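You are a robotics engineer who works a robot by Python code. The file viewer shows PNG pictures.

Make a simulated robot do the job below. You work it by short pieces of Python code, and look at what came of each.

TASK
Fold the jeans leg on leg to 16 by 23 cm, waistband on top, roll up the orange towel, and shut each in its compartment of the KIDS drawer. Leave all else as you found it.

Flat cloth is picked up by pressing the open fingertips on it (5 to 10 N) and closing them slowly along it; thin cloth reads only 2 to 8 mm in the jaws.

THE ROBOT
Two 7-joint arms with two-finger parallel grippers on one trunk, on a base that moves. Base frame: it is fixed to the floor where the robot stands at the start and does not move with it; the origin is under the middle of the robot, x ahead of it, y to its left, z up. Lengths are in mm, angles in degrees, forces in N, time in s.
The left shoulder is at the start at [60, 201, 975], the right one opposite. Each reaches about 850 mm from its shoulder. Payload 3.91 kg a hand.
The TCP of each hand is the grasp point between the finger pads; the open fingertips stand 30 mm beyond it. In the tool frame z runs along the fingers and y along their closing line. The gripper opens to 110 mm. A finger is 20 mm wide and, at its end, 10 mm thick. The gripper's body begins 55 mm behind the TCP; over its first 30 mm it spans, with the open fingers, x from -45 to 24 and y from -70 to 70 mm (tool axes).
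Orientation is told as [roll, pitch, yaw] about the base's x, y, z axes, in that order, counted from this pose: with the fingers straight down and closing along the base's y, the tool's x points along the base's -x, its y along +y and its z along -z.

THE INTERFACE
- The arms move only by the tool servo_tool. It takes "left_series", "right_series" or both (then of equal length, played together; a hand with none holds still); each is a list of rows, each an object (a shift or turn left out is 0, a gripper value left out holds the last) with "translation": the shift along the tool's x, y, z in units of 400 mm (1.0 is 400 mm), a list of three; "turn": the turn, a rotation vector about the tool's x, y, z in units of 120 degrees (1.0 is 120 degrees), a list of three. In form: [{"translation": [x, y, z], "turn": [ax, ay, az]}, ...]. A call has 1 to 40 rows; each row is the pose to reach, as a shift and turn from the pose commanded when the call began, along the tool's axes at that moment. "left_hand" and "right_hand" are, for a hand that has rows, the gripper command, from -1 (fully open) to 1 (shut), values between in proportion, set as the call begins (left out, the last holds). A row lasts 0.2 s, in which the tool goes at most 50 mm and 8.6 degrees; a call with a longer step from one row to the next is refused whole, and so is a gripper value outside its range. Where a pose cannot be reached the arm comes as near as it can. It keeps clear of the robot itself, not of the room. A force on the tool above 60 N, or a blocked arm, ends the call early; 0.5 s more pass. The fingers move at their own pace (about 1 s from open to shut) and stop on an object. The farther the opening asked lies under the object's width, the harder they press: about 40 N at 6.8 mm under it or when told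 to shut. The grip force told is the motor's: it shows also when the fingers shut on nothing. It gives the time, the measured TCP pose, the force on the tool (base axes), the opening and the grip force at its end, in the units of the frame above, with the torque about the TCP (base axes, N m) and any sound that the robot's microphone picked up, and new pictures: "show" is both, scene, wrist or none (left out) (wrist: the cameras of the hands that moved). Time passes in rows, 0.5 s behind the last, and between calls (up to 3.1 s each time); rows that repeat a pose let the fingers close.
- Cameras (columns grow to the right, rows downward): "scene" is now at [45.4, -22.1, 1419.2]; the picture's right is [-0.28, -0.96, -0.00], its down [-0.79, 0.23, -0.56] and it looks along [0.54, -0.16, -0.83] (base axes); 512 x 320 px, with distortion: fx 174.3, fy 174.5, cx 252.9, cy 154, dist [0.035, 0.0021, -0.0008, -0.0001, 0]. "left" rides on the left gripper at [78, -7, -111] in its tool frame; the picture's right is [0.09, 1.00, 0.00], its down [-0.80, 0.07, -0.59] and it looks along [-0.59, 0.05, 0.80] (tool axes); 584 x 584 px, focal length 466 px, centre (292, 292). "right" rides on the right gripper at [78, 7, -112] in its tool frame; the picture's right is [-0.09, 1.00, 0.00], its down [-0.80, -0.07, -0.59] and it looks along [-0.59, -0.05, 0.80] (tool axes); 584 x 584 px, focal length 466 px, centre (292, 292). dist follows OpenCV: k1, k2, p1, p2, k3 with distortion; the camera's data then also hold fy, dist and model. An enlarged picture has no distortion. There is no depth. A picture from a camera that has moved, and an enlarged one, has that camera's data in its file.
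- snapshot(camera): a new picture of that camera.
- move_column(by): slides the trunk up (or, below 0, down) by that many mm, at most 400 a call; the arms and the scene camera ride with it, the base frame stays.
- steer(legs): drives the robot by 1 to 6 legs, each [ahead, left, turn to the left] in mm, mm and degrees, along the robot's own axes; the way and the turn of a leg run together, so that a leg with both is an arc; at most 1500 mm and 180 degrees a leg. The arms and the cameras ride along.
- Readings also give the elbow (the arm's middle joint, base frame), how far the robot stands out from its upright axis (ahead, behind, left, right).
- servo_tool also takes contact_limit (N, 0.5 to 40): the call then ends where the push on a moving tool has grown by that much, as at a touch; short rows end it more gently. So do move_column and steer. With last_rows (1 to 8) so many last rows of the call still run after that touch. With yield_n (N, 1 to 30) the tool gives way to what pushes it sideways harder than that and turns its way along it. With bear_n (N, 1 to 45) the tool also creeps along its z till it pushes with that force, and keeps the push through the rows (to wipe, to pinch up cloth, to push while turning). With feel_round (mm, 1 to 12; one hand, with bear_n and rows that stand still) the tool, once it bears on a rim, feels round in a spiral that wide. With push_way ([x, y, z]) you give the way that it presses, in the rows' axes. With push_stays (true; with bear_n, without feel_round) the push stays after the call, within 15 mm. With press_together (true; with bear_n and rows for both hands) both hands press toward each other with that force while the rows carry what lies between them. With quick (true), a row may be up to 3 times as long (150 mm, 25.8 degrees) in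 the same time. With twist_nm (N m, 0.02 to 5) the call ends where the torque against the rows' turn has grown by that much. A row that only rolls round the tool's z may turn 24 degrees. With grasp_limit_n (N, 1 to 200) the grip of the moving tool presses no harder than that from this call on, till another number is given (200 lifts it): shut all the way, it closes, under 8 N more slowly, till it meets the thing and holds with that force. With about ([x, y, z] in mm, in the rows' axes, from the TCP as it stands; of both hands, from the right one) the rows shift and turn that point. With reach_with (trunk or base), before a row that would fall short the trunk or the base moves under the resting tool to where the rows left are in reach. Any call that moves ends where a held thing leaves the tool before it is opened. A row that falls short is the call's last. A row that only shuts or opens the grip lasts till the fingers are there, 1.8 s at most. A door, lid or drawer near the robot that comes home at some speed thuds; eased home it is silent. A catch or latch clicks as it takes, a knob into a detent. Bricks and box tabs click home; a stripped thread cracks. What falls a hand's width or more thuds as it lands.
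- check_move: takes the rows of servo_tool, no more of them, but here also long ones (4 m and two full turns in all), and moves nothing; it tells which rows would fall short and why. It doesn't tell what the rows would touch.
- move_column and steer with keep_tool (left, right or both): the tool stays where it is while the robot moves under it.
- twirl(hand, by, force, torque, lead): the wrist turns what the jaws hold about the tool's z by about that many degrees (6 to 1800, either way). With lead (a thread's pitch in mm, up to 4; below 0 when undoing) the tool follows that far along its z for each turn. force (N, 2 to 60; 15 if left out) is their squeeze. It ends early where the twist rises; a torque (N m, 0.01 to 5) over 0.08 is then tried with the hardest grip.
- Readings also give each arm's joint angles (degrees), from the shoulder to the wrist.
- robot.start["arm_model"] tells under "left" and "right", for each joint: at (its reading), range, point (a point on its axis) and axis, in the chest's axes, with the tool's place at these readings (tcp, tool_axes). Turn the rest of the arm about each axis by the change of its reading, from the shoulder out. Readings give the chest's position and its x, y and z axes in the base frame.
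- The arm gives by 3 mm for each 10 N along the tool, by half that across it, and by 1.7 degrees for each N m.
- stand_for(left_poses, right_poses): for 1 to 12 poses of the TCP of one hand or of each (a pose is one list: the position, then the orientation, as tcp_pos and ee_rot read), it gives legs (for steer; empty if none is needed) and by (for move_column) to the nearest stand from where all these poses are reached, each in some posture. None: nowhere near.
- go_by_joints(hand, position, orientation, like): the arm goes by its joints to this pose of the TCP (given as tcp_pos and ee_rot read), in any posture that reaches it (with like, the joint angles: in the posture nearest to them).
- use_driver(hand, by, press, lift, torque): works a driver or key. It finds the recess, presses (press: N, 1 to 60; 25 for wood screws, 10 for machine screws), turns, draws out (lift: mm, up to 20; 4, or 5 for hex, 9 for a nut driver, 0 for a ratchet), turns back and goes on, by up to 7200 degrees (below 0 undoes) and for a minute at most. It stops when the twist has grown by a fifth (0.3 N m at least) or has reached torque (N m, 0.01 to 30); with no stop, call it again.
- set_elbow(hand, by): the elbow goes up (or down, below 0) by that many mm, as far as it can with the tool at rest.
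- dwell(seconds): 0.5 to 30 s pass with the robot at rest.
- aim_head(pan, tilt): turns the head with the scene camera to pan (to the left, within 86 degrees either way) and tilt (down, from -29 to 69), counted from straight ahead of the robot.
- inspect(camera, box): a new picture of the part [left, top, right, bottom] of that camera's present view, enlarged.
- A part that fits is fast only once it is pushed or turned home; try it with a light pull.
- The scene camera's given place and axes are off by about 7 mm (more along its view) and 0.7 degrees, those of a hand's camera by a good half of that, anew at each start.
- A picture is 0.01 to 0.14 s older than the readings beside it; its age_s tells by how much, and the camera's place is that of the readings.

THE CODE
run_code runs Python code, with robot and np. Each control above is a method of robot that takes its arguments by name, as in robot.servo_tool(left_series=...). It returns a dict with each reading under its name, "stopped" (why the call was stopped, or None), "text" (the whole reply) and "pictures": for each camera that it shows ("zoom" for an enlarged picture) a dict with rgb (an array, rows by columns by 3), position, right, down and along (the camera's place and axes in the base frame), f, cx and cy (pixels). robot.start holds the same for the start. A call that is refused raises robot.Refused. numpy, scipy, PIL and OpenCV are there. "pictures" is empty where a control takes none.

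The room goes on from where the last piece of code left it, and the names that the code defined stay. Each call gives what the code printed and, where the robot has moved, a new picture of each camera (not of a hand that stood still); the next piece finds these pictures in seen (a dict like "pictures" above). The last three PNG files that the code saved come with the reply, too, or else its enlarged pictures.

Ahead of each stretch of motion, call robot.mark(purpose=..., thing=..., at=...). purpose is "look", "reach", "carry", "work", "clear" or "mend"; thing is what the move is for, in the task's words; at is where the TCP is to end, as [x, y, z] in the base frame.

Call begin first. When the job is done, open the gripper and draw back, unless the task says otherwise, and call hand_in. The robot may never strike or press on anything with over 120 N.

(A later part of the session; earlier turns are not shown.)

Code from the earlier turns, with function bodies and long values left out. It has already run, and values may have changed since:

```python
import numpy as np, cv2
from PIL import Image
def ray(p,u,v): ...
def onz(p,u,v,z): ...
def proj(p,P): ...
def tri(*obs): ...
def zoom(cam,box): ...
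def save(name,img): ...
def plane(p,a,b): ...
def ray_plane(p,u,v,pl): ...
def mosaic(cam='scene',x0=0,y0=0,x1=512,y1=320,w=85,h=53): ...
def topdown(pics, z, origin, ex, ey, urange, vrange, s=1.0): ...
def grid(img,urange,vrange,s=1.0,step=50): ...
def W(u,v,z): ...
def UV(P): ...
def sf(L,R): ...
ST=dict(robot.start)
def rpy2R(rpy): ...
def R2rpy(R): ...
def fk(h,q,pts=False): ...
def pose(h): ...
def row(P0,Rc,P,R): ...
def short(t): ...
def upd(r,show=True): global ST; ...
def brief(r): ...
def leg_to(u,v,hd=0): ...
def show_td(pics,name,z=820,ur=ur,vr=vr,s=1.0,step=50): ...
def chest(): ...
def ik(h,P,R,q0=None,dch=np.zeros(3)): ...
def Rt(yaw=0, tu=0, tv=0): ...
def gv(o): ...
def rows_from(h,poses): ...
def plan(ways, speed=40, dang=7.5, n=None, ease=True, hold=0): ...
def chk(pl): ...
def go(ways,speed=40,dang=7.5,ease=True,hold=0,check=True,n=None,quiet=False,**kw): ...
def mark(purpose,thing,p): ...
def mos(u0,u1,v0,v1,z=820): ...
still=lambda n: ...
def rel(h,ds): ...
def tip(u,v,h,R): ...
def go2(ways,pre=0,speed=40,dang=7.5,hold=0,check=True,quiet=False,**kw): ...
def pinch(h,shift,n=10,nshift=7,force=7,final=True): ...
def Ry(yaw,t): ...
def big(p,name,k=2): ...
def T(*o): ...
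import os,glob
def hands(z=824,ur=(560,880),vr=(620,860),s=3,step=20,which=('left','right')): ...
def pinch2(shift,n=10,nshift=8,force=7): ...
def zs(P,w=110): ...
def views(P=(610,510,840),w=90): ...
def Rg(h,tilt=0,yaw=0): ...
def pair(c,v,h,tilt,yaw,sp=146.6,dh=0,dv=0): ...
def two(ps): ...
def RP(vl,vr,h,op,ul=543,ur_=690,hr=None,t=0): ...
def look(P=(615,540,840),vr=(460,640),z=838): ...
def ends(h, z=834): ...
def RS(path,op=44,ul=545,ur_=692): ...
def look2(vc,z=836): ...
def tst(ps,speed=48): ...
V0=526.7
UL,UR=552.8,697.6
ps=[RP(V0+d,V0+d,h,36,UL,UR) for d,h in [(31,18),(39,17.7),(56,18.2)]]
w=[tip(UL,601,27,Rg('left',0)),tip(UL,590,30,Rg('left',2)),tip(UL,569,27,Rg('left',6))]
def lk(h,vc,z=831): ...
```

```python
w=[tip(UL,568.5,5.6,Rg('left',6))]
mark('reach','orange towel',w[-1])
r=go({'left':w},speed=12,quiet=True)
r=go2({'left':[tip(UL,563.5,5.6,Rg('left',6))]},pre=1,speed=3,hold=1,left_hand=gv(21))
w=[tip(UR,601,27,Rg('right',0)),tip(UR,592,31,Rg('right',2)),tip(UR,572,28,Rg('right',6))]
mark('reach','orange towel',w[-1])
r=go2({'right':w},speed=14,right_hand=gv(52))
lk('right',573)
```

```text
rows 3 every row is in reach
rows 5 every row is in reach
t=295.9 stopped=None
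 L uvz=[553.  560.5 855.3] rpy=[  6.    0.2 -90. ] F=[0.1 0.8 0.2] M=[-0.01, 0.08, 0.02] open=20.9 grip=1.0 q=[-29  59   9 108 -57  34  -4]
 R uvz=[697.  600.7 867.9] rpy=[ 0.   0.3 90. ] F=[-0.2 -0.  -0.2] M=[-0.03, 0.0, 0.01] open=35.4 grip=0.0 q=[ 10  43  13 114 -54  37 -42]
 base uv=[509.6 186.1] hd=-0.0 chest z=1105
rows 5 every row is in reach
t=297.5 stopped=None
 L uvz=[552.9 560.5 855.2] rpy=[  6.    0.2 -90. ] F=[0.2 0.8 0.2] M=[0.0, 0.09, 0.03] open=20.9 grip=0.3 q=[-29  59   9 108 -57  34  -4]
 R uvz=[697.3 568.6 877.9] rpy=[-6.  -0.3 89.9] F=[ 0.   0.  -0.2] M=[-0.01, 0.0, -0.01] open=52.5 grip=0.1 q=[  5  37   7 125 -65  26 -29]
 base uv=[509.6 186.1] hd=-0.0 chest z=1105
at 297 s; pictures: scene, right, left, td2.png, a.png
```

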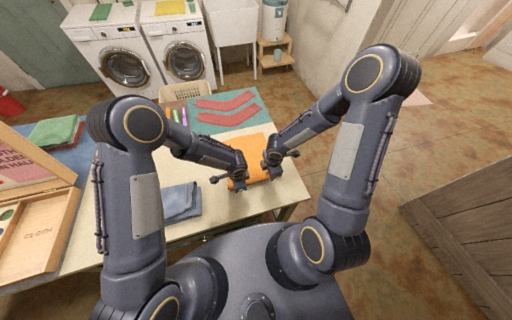

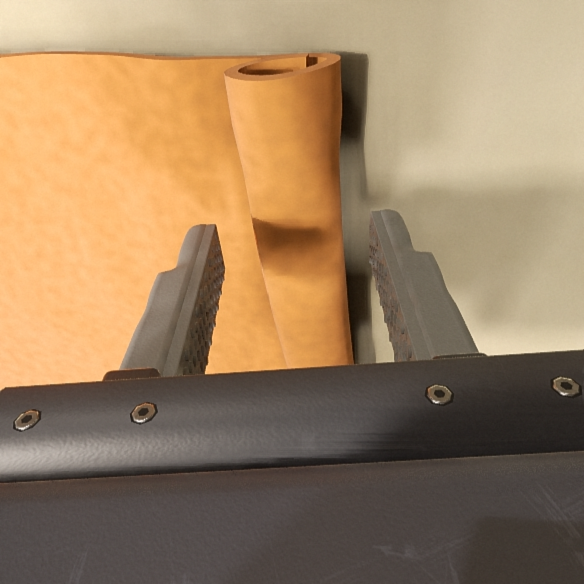

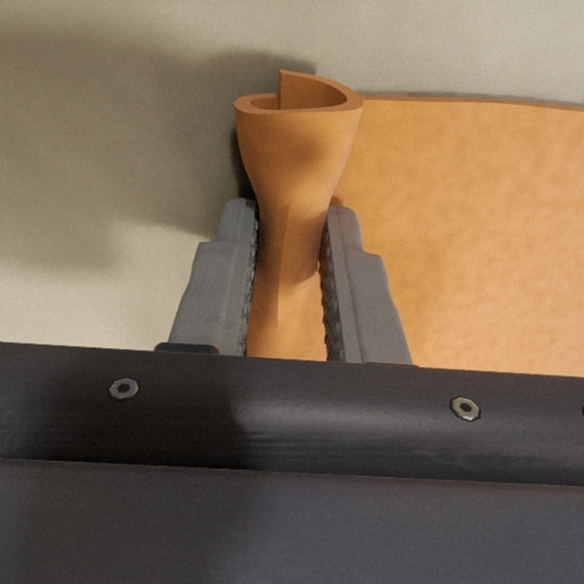

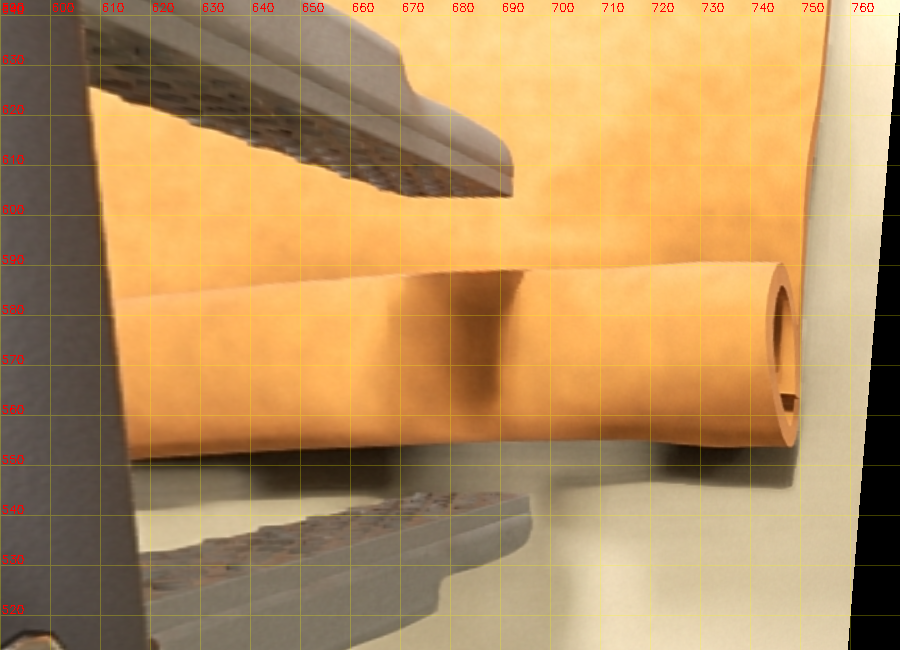

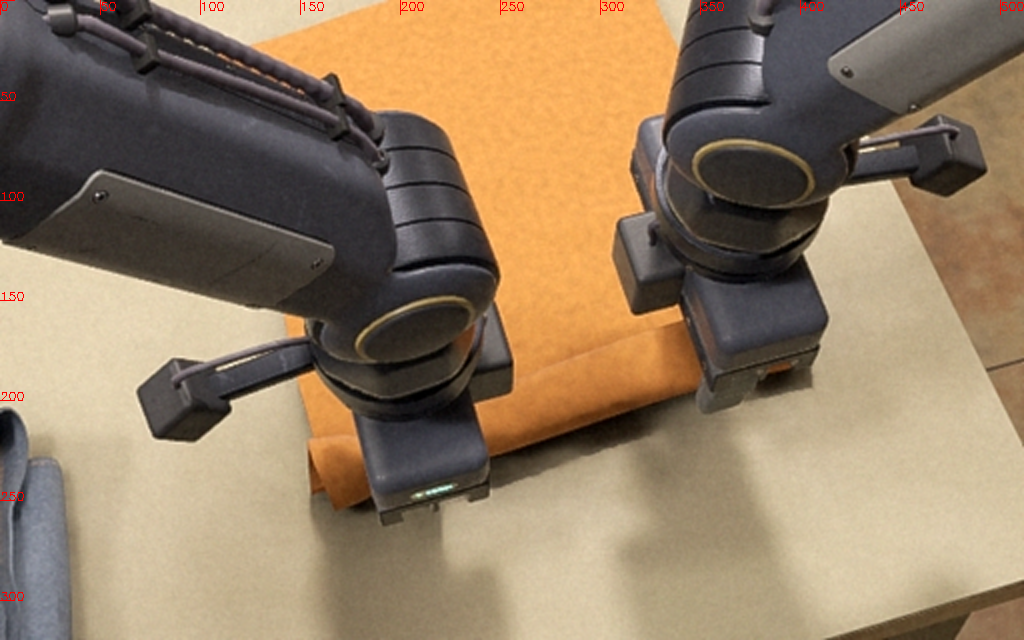

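```python
w=[tip(UR,572,5.6,Rg('right',6))]
mark('reach','orange towel',w[-1])
r=go({'right':w},speed=12,quiet=True)
r=go2({'right':[tip(UR,565,5.6,Rg('right',6))]},pre=1,speed=3.5,hold=1,right_hand=gv(21),quiet=True)
def tumble(vl,vr,t0,t1,op,h0,d=11,adv=0,clear=6.6):
    ps=[]
    for k,t in enumerate(np.linspace(t0,t1,5)[1:]):
        s=np.sin(np.radians(t));s0=np.sin(np.radians(t0))
        h=max(h0,clear+max(0,-s)*(op/2+10)-1.8*max(0,-s))
        dv=-d*s0+d*s+adv*(k+1)/4
        ps.append((tip(UL,vl+dv,h,Rg('left',t)),tip(UR,vr+dv,h,Rg('right',t))))
        print(round(t),round(vl+dv,1),round(h,1))
    return ps
ps=tumble(563.5,565,6,-50,21,5.6)
mark('work','orange towel',ps[-1][1])
r=go(two(ps),speed=12,dang=7,hold=1)
look2(570,z=840)
```

```text
rows 3 every row is in reach
rows 5 every row is in reach
-8 560.8 9.2
-22 558.2 13.6
-36 555.9 17.6
-50 553.9 20.9
rows 11 every row is in reach
t=302.6 stopped=None
 L uvz=[552.6 576.9 860.4] rpy=[-50.2   0.  -90. ] F=[ 1.2  0.3 -0.2] M=[0.08, 0.07, -0.1] open=20.9 grip=0.1 q=[ -7  83  28  63 -20  92 -46]
 R uvz=[697.2 578.4 860.2] rpy=[50.4 -0.2 90.1] F=[-0.4  1.4  0.9] M=[-0.06, 0.02, 0.08] open=20.6 grip=0.0 q=[ 14  66  17  79 -27  91 -66]
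 base uv=[509.6 186.1] hd=-0.0 chest z=1105
at 303 s; pictures: scene, right, left, a.png, b.png, td2.png
```

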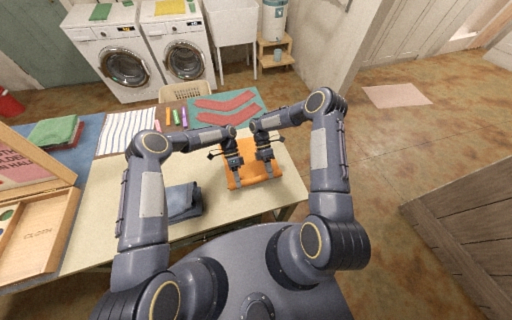

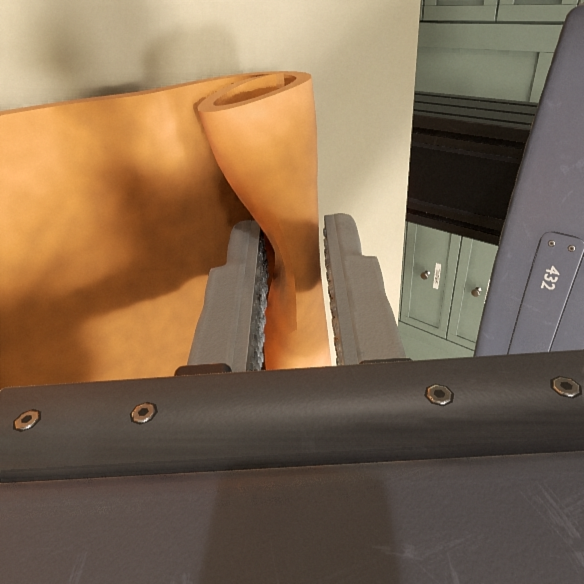

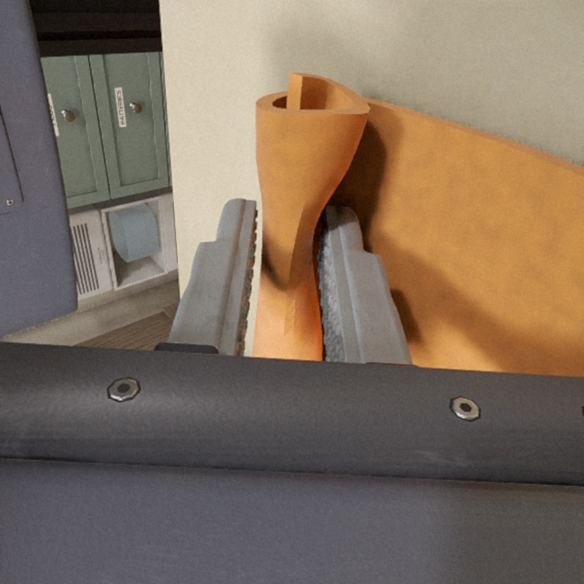

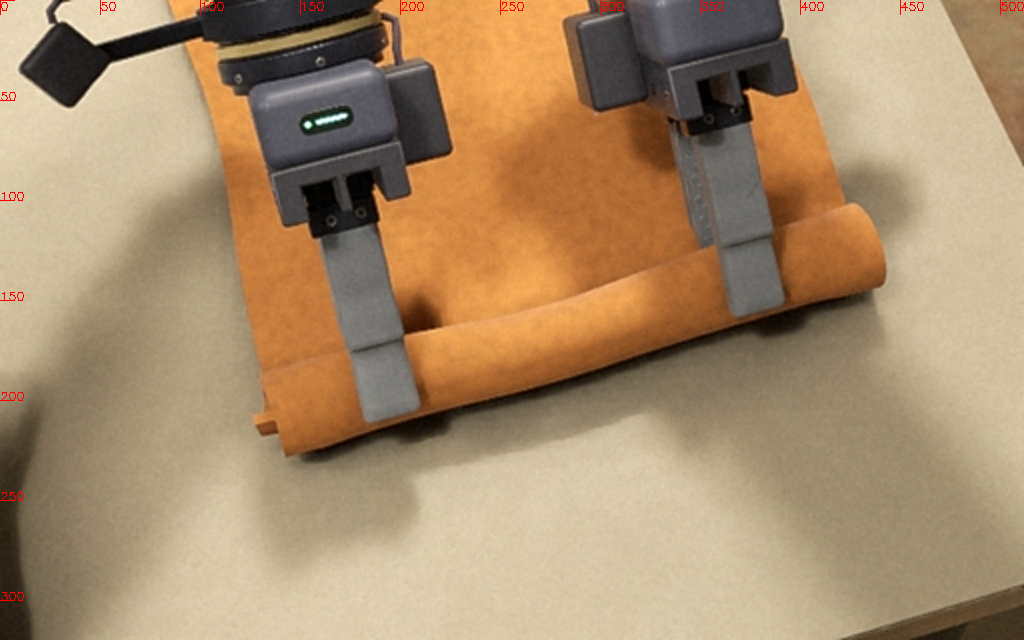

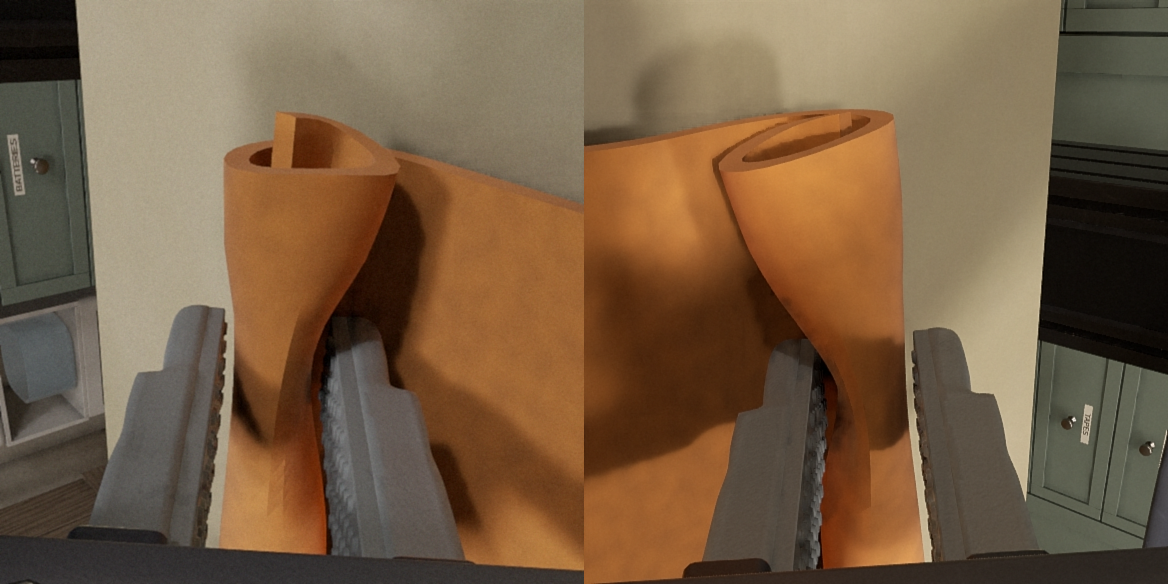

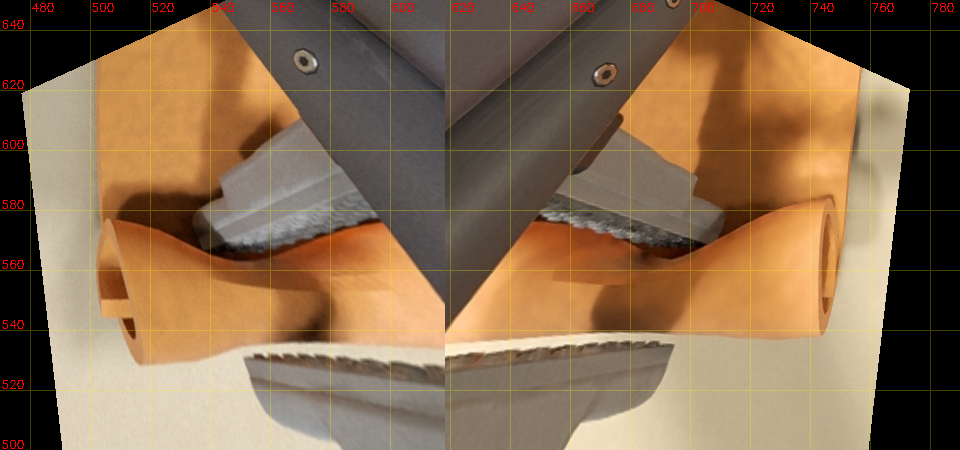

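```python
ps=[(tip(UL,558.4,16,Rg('left',-50)),tip(UR,559.9,16,Rg('right',-50)))]
mark('work','orange towel',ps[-1][1])
r=go2(two(ps),pre=1,speed=2,hold=3,left_hand=1,right_hand=1,grasp_limit_n=7)
def look3(vc,z=836):
    a=zs((625,vc,838),80);big(a,'a.png')
    c=zoom('left',[130,20,450,340]);b=zoom('right',[130,20,450,340]);save('b.png',np.hstack([c['rgb'],b['rgb']]))
    H=hands(z=z,ur=(470,790),vr=(vc-70,vc+80),s=3)
    l=np.array(Image.open('td2.png'));rr=np.array(Image.open('td3.png'));save('td2.png',np.hstack([l[:,:465],rr[:,465:]]));os.remove('td3.png')
    return a,c,b
A,C,B=look3(570)
```

```text
rows 9 every row is in reach
t=305.8 stopped=None
 L uvz=[552.8 581.2 855.1] rpy=[-50.1   0.  -90.1] F=[ 1.3  0.3 -0.1] M=[0.05, 0.12, -0.09] open=8.1 grip=5.7 q=[ -7  84  28  61 -21  93 -46]
 R uvz=[697.9 582.9 855.3] rpy=[50.   0.3 90. ] F=[-0.9  1.2  1. ] M=[-0.07, 0.03, 0.08] open=8.7 grip=5.0 q=[ 13  67  17  78 -28  91 -66]
 base uv=[509.6 186.1] hd=-0.0 chest z=1105
at 306 s; pictures: scene, right, left, a.png, b.png, td2.png
```

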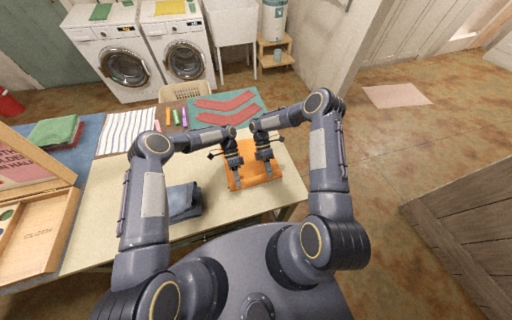

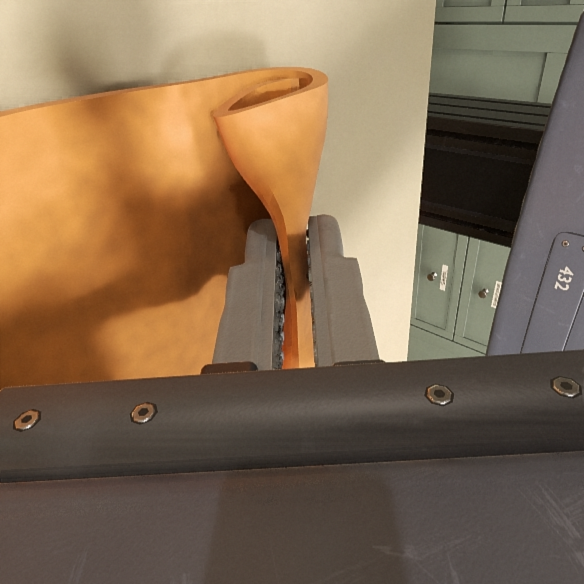

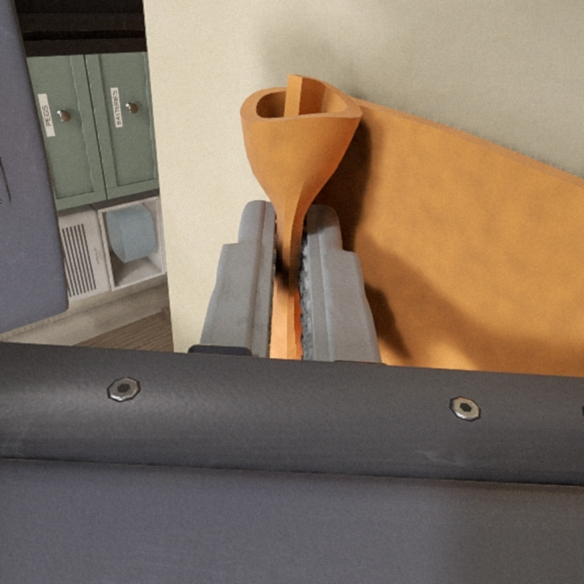

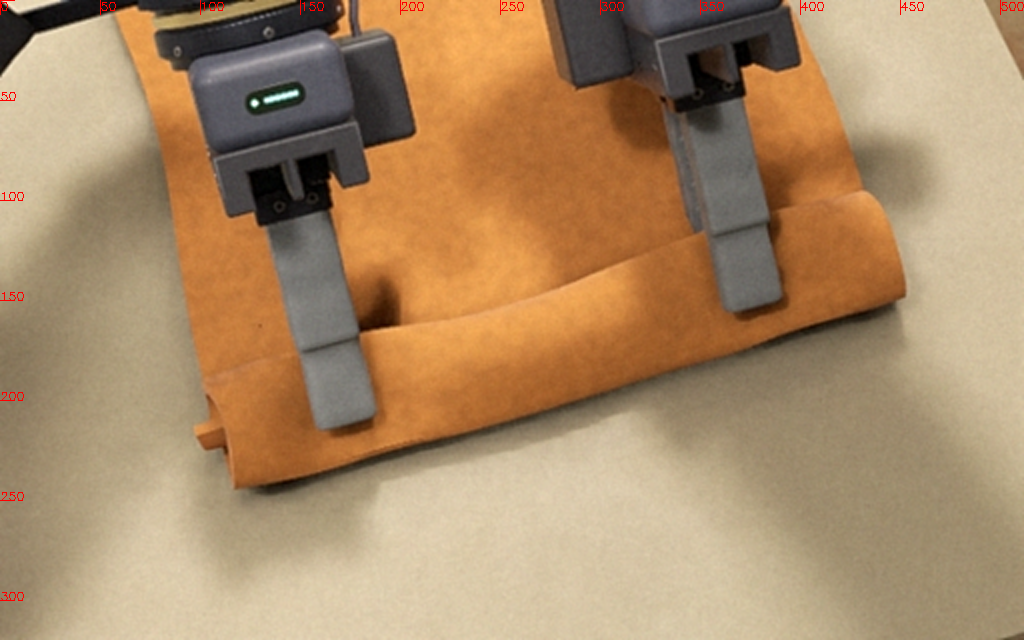

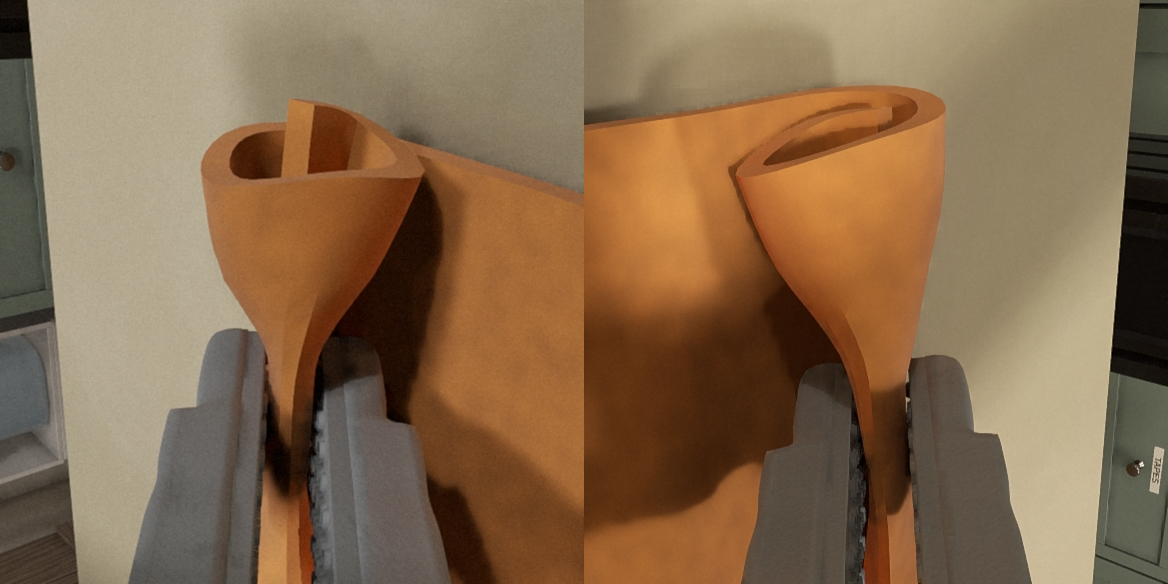

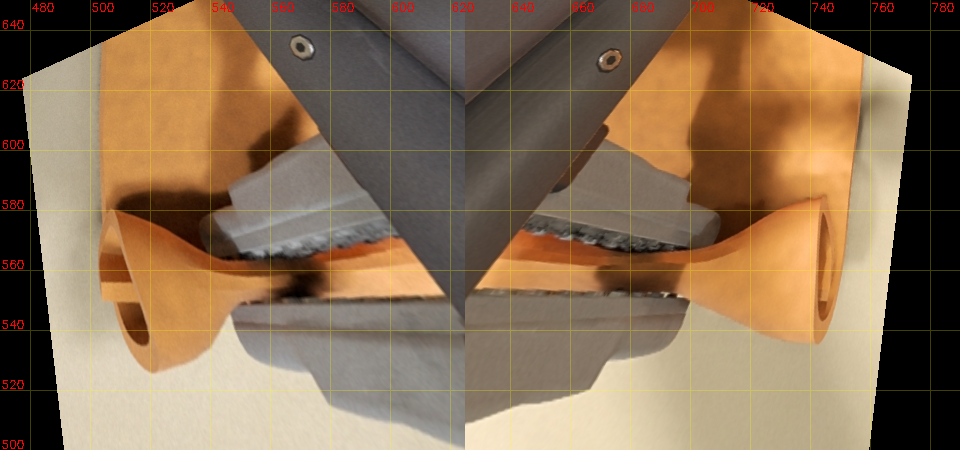

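```python
def FP(vl,vr,h,op,t,hr=None):
    # waypoints by the inner tip of the front finger (v,h)
    c,s=np.cos(np.radians(t)),np.sin(np.radians(t))
    return tip(UL,vl-c*op/2,h-s*op/2,Rg('left',t)),tip(UR,vr-c*op/2,(h if hr is None else hr)-s*op/2,Rg('right',t))
ps=[(tip(UL,551,18,Rg('left',-55)),tip(UR,551.5,18,Rg('right',-55)))]
mark('work','orange towel',ps[-1][1])
r=go(two(ps),speed=4,hold=1)
A,C,B=look3(565)
```

```text
rows 4 every row is in reach
t=306.8 stopped=None
 L uvz=[552.9 575.6 855.2] rpy=[-54.7  -0.4 -89.5] F=[ 1.2  0.7 -0.3] M=[0.07, 0.08, -0.12] open=8.1 grip=5.7 q=[ -6  86  28  59 -18  96 -46]
 R uvz=[697.6 576.  855.4] rpy=[54.8  0.1 90. ] F=[-0.5  1.6  0.9] M=[-0.04, -0.01, 0.08] open=8.7 grip=4.6 q=[ 14  69  16  76 -26  95 -66]
 base uv=[509.6 186.1] hd=-0.0 chest z=1105
at 307 s; pictures: scene, right, left, a.png, b.png, td2.png
```

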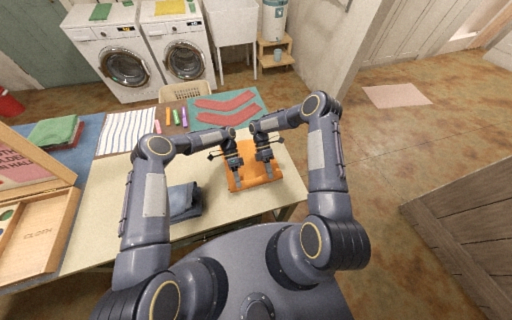

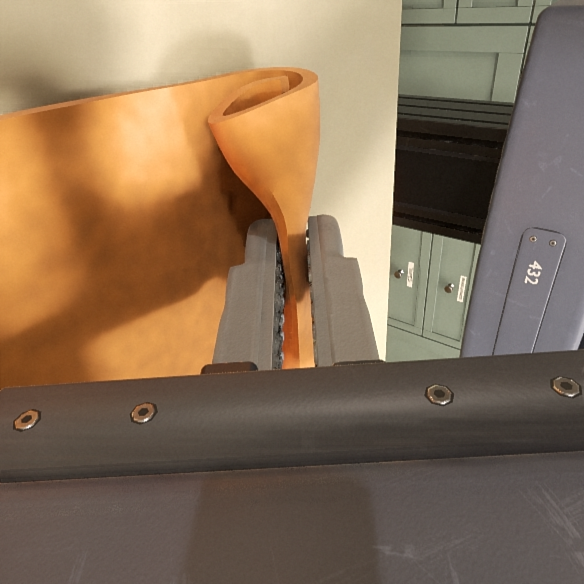

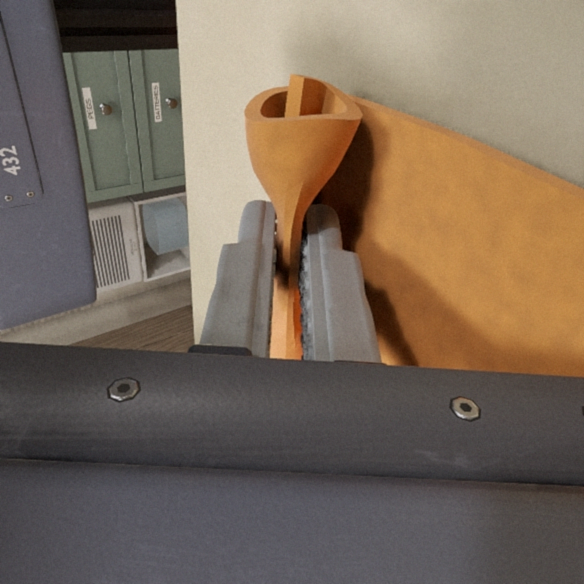

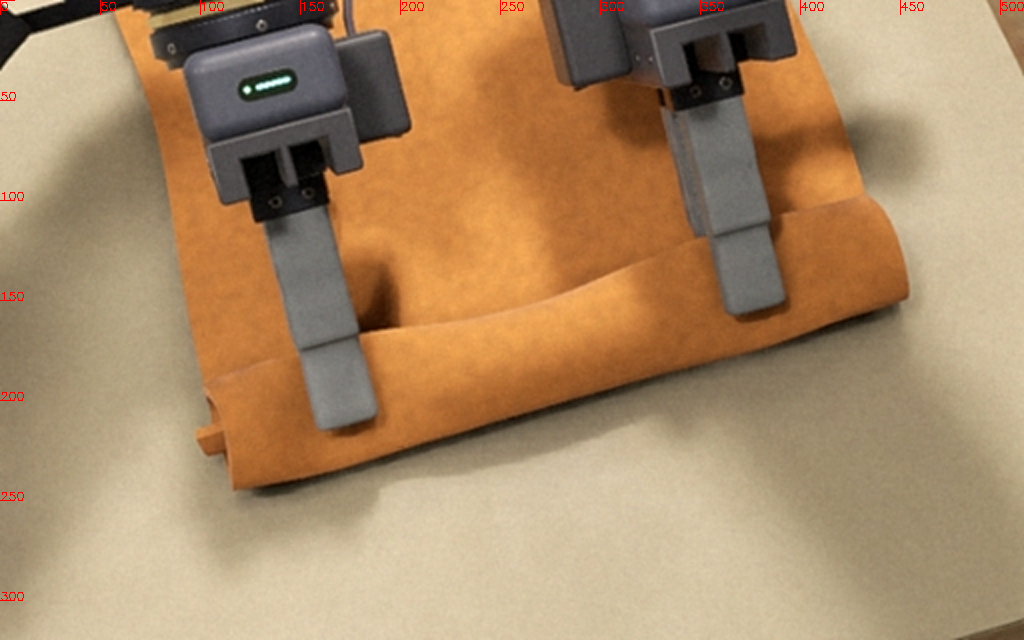

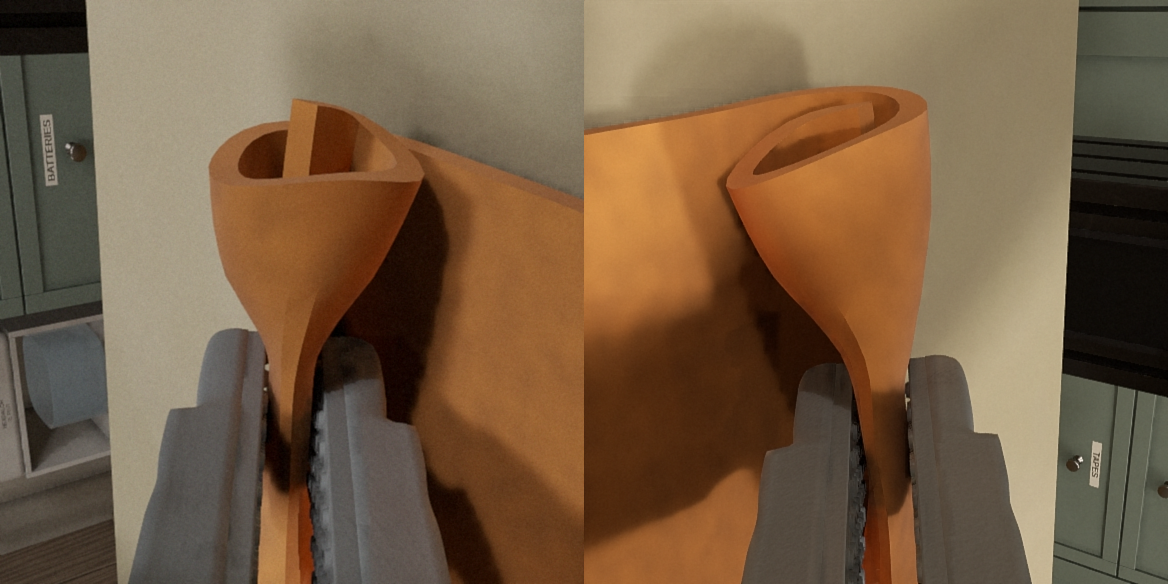

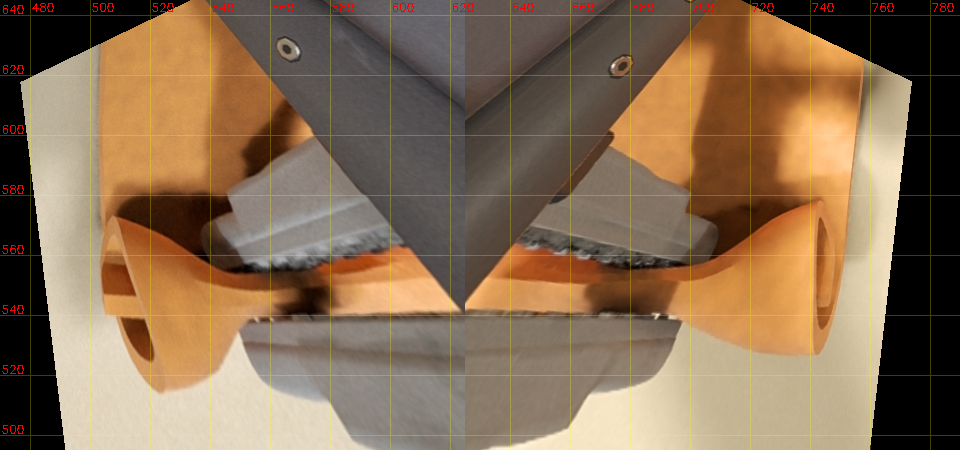

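```python
ps=[(tip(UL,553,24.5,Rg('left',-48)),tip(UR,553.5,24.5,Rg('right',-48)))]
mark('work','orange towel',ps[-1][1])
r=go(two(ps),speed=8,quiet=True)
ps=[FP(575,576,12.5,27,-35),FP(589,590,11,27,-22),FP(596,597,10.8,27,-16)]
r=go2(two(ps),pre=2,speed=8,dang=6,left_hand=gv(27),right_hand=gv(27),grasp_limit_n=200)
A,C,B=look3(570,z=831)
```

```text
rows 3 every row is in reach
rows 9 every row is in reach
t=310.5 stopped=None
 L uvz=[552.7 590.4 863.7] rpy=[-16.    0.1 -89.9] F=[0.3 0.4 0.3] M=[0.03, 0.07, 0.0] open=27.0 grip=0.1 q=[-13  66  23  88 -37  60 -32]
 R uvz=[697.3 592.  863.5] rpy=[16.1 -0.6 89.9] F=[-0.2  0.6  0.3] M=[-0.06, 0.06, 0.03] open=26.7 grip=0.1 q=[ 13  49  17 104 -40  54 -56]
 base uv=[509.6 186.1] hd=-0.0 chest z=1104
at 311 s; pictures: scene, right, left, a.png, b.png, td2.png
```

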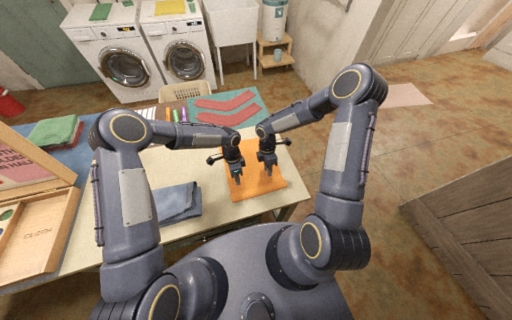

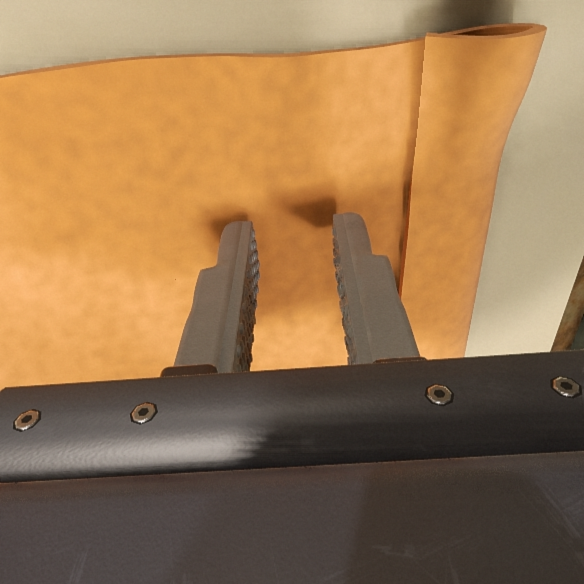

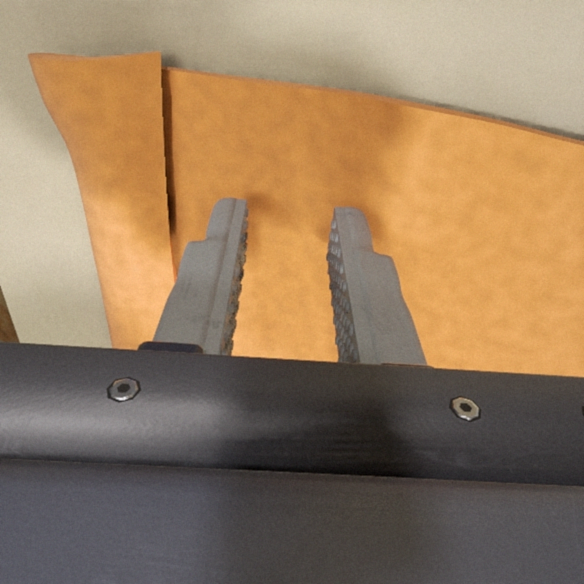

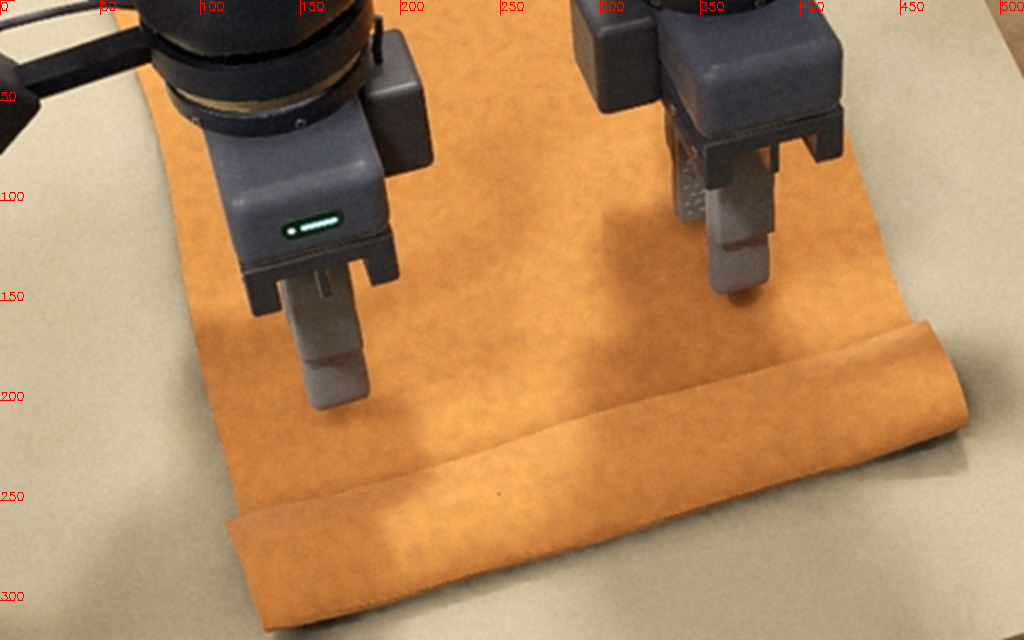

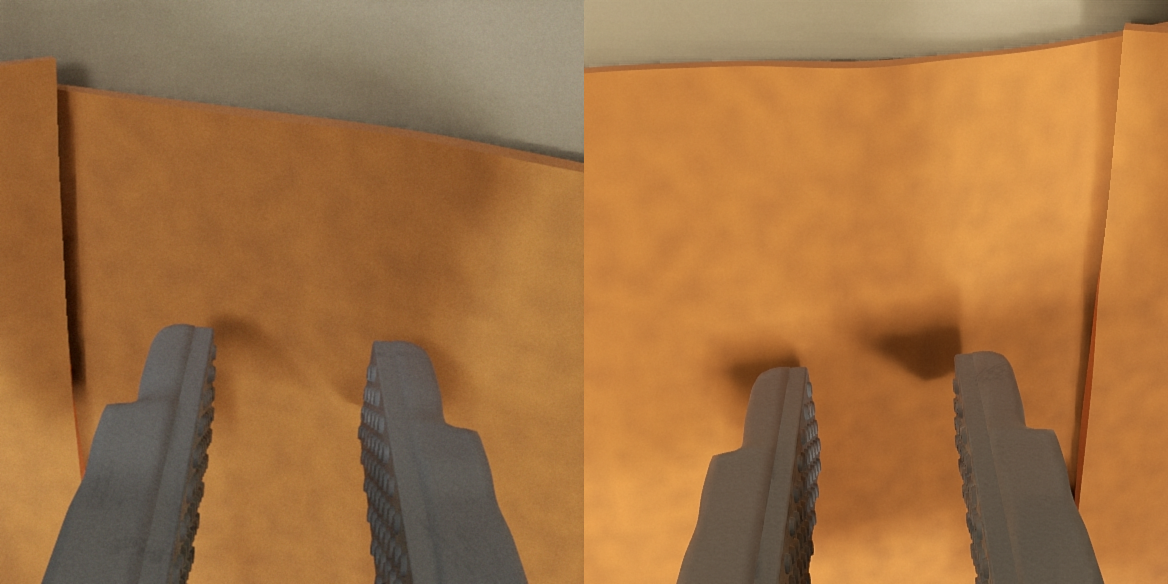

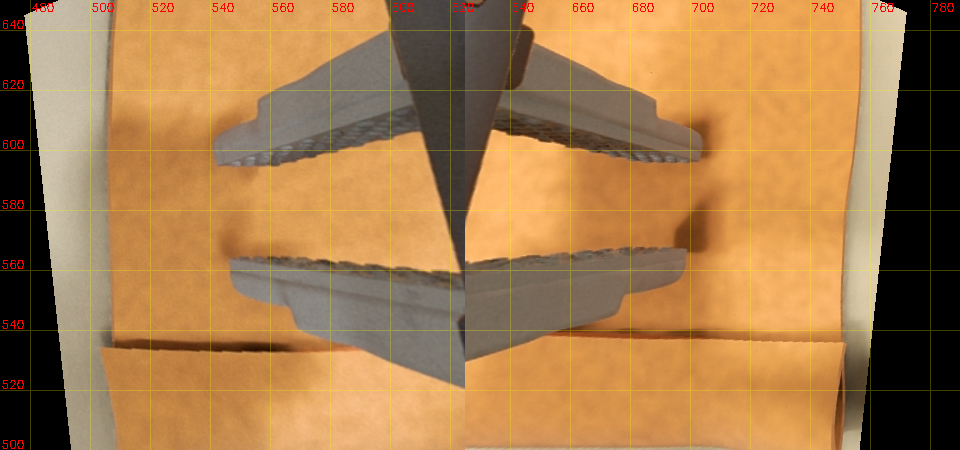

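```python
H=hands(z=830,ur=(480,780),vr=(465,585),s=3.3,step=10)
M=mos(470,790,460,860)
show_td(M,'a.png',z=824,ur=(470,790),vr=(440,880),s=2,step=20)
```

```text
at 311 s; pictures: td2.png, td3.png, a.png
```

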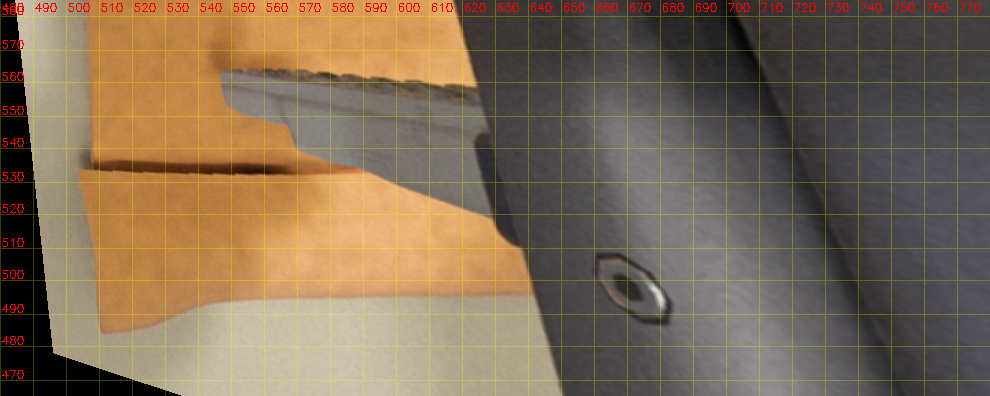

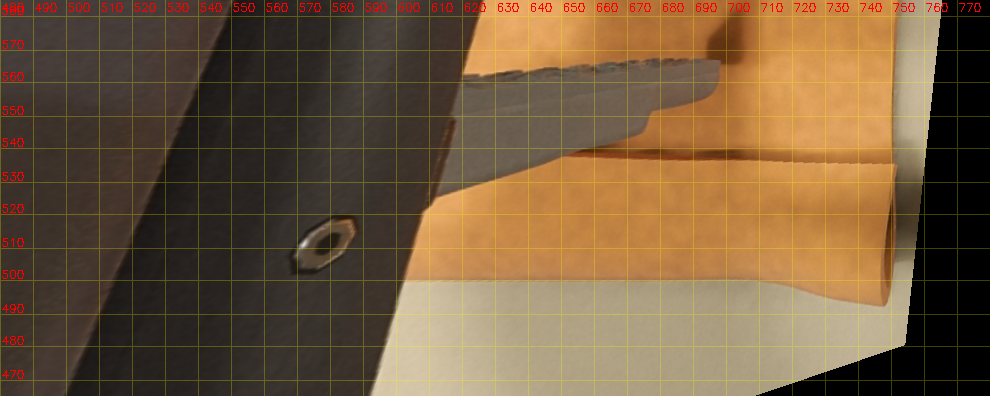

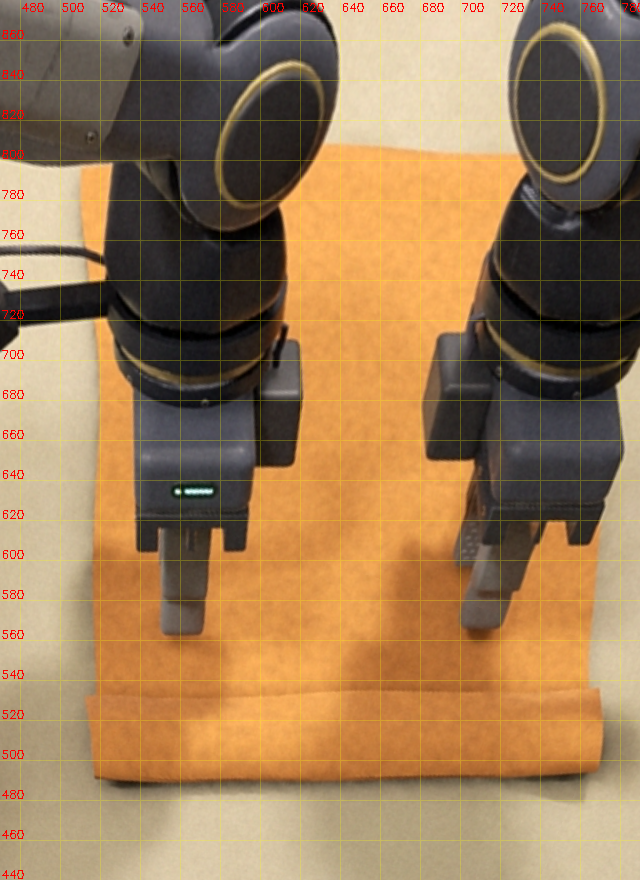

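```python
UL,UR=515,741.5
def TP(vl,vr,h,t,hr=None,ul=None,ur_=None): return tip(ul or UL,vl,h,Rg('left',t)),tip(ur_ or UR,vr,h if hr is None else hr,Rg('right',t))
ps=[TP(572,574,36,-10,ul=546,ur_=706),TP(520,523,42,6,ul=520,ur_=735),TP(500,504,30,12)]
mark('reach','orange towel',ps[-1][1])
r=go(two(ps),speed=22,left_hand=gv(30),right_hand=gv(30))
A,C,B=look3(515,z=830)
```

```text
rows 7 every row is in reach
t=312.5 stopped=None
 L uvz=[514.4 494.5 878.7] rpy=[ 12.2  -0.1 -90.1] F=[-0.1  0.6  0. ] M=[-0.02, 0.06, 0.0] open=30.2 grip=0.1 q=[-43  50   0 127 -74  24  23]
 R uvz=[741.8 498.  878.9] rpy=[-12.2   0.2  90. ] F=[-0.5  0.1 -0.4] M=[-0.05, -0.01, -0.02] open=29.9 grip=0.1 q=[   7   29   -3  142 -115   18   12]
 base uv=[509.6 186.1] hd=-0.0 chest z=1105
at 312 s; pictures: scene, right, left, a.png, b.png, td2.png
```

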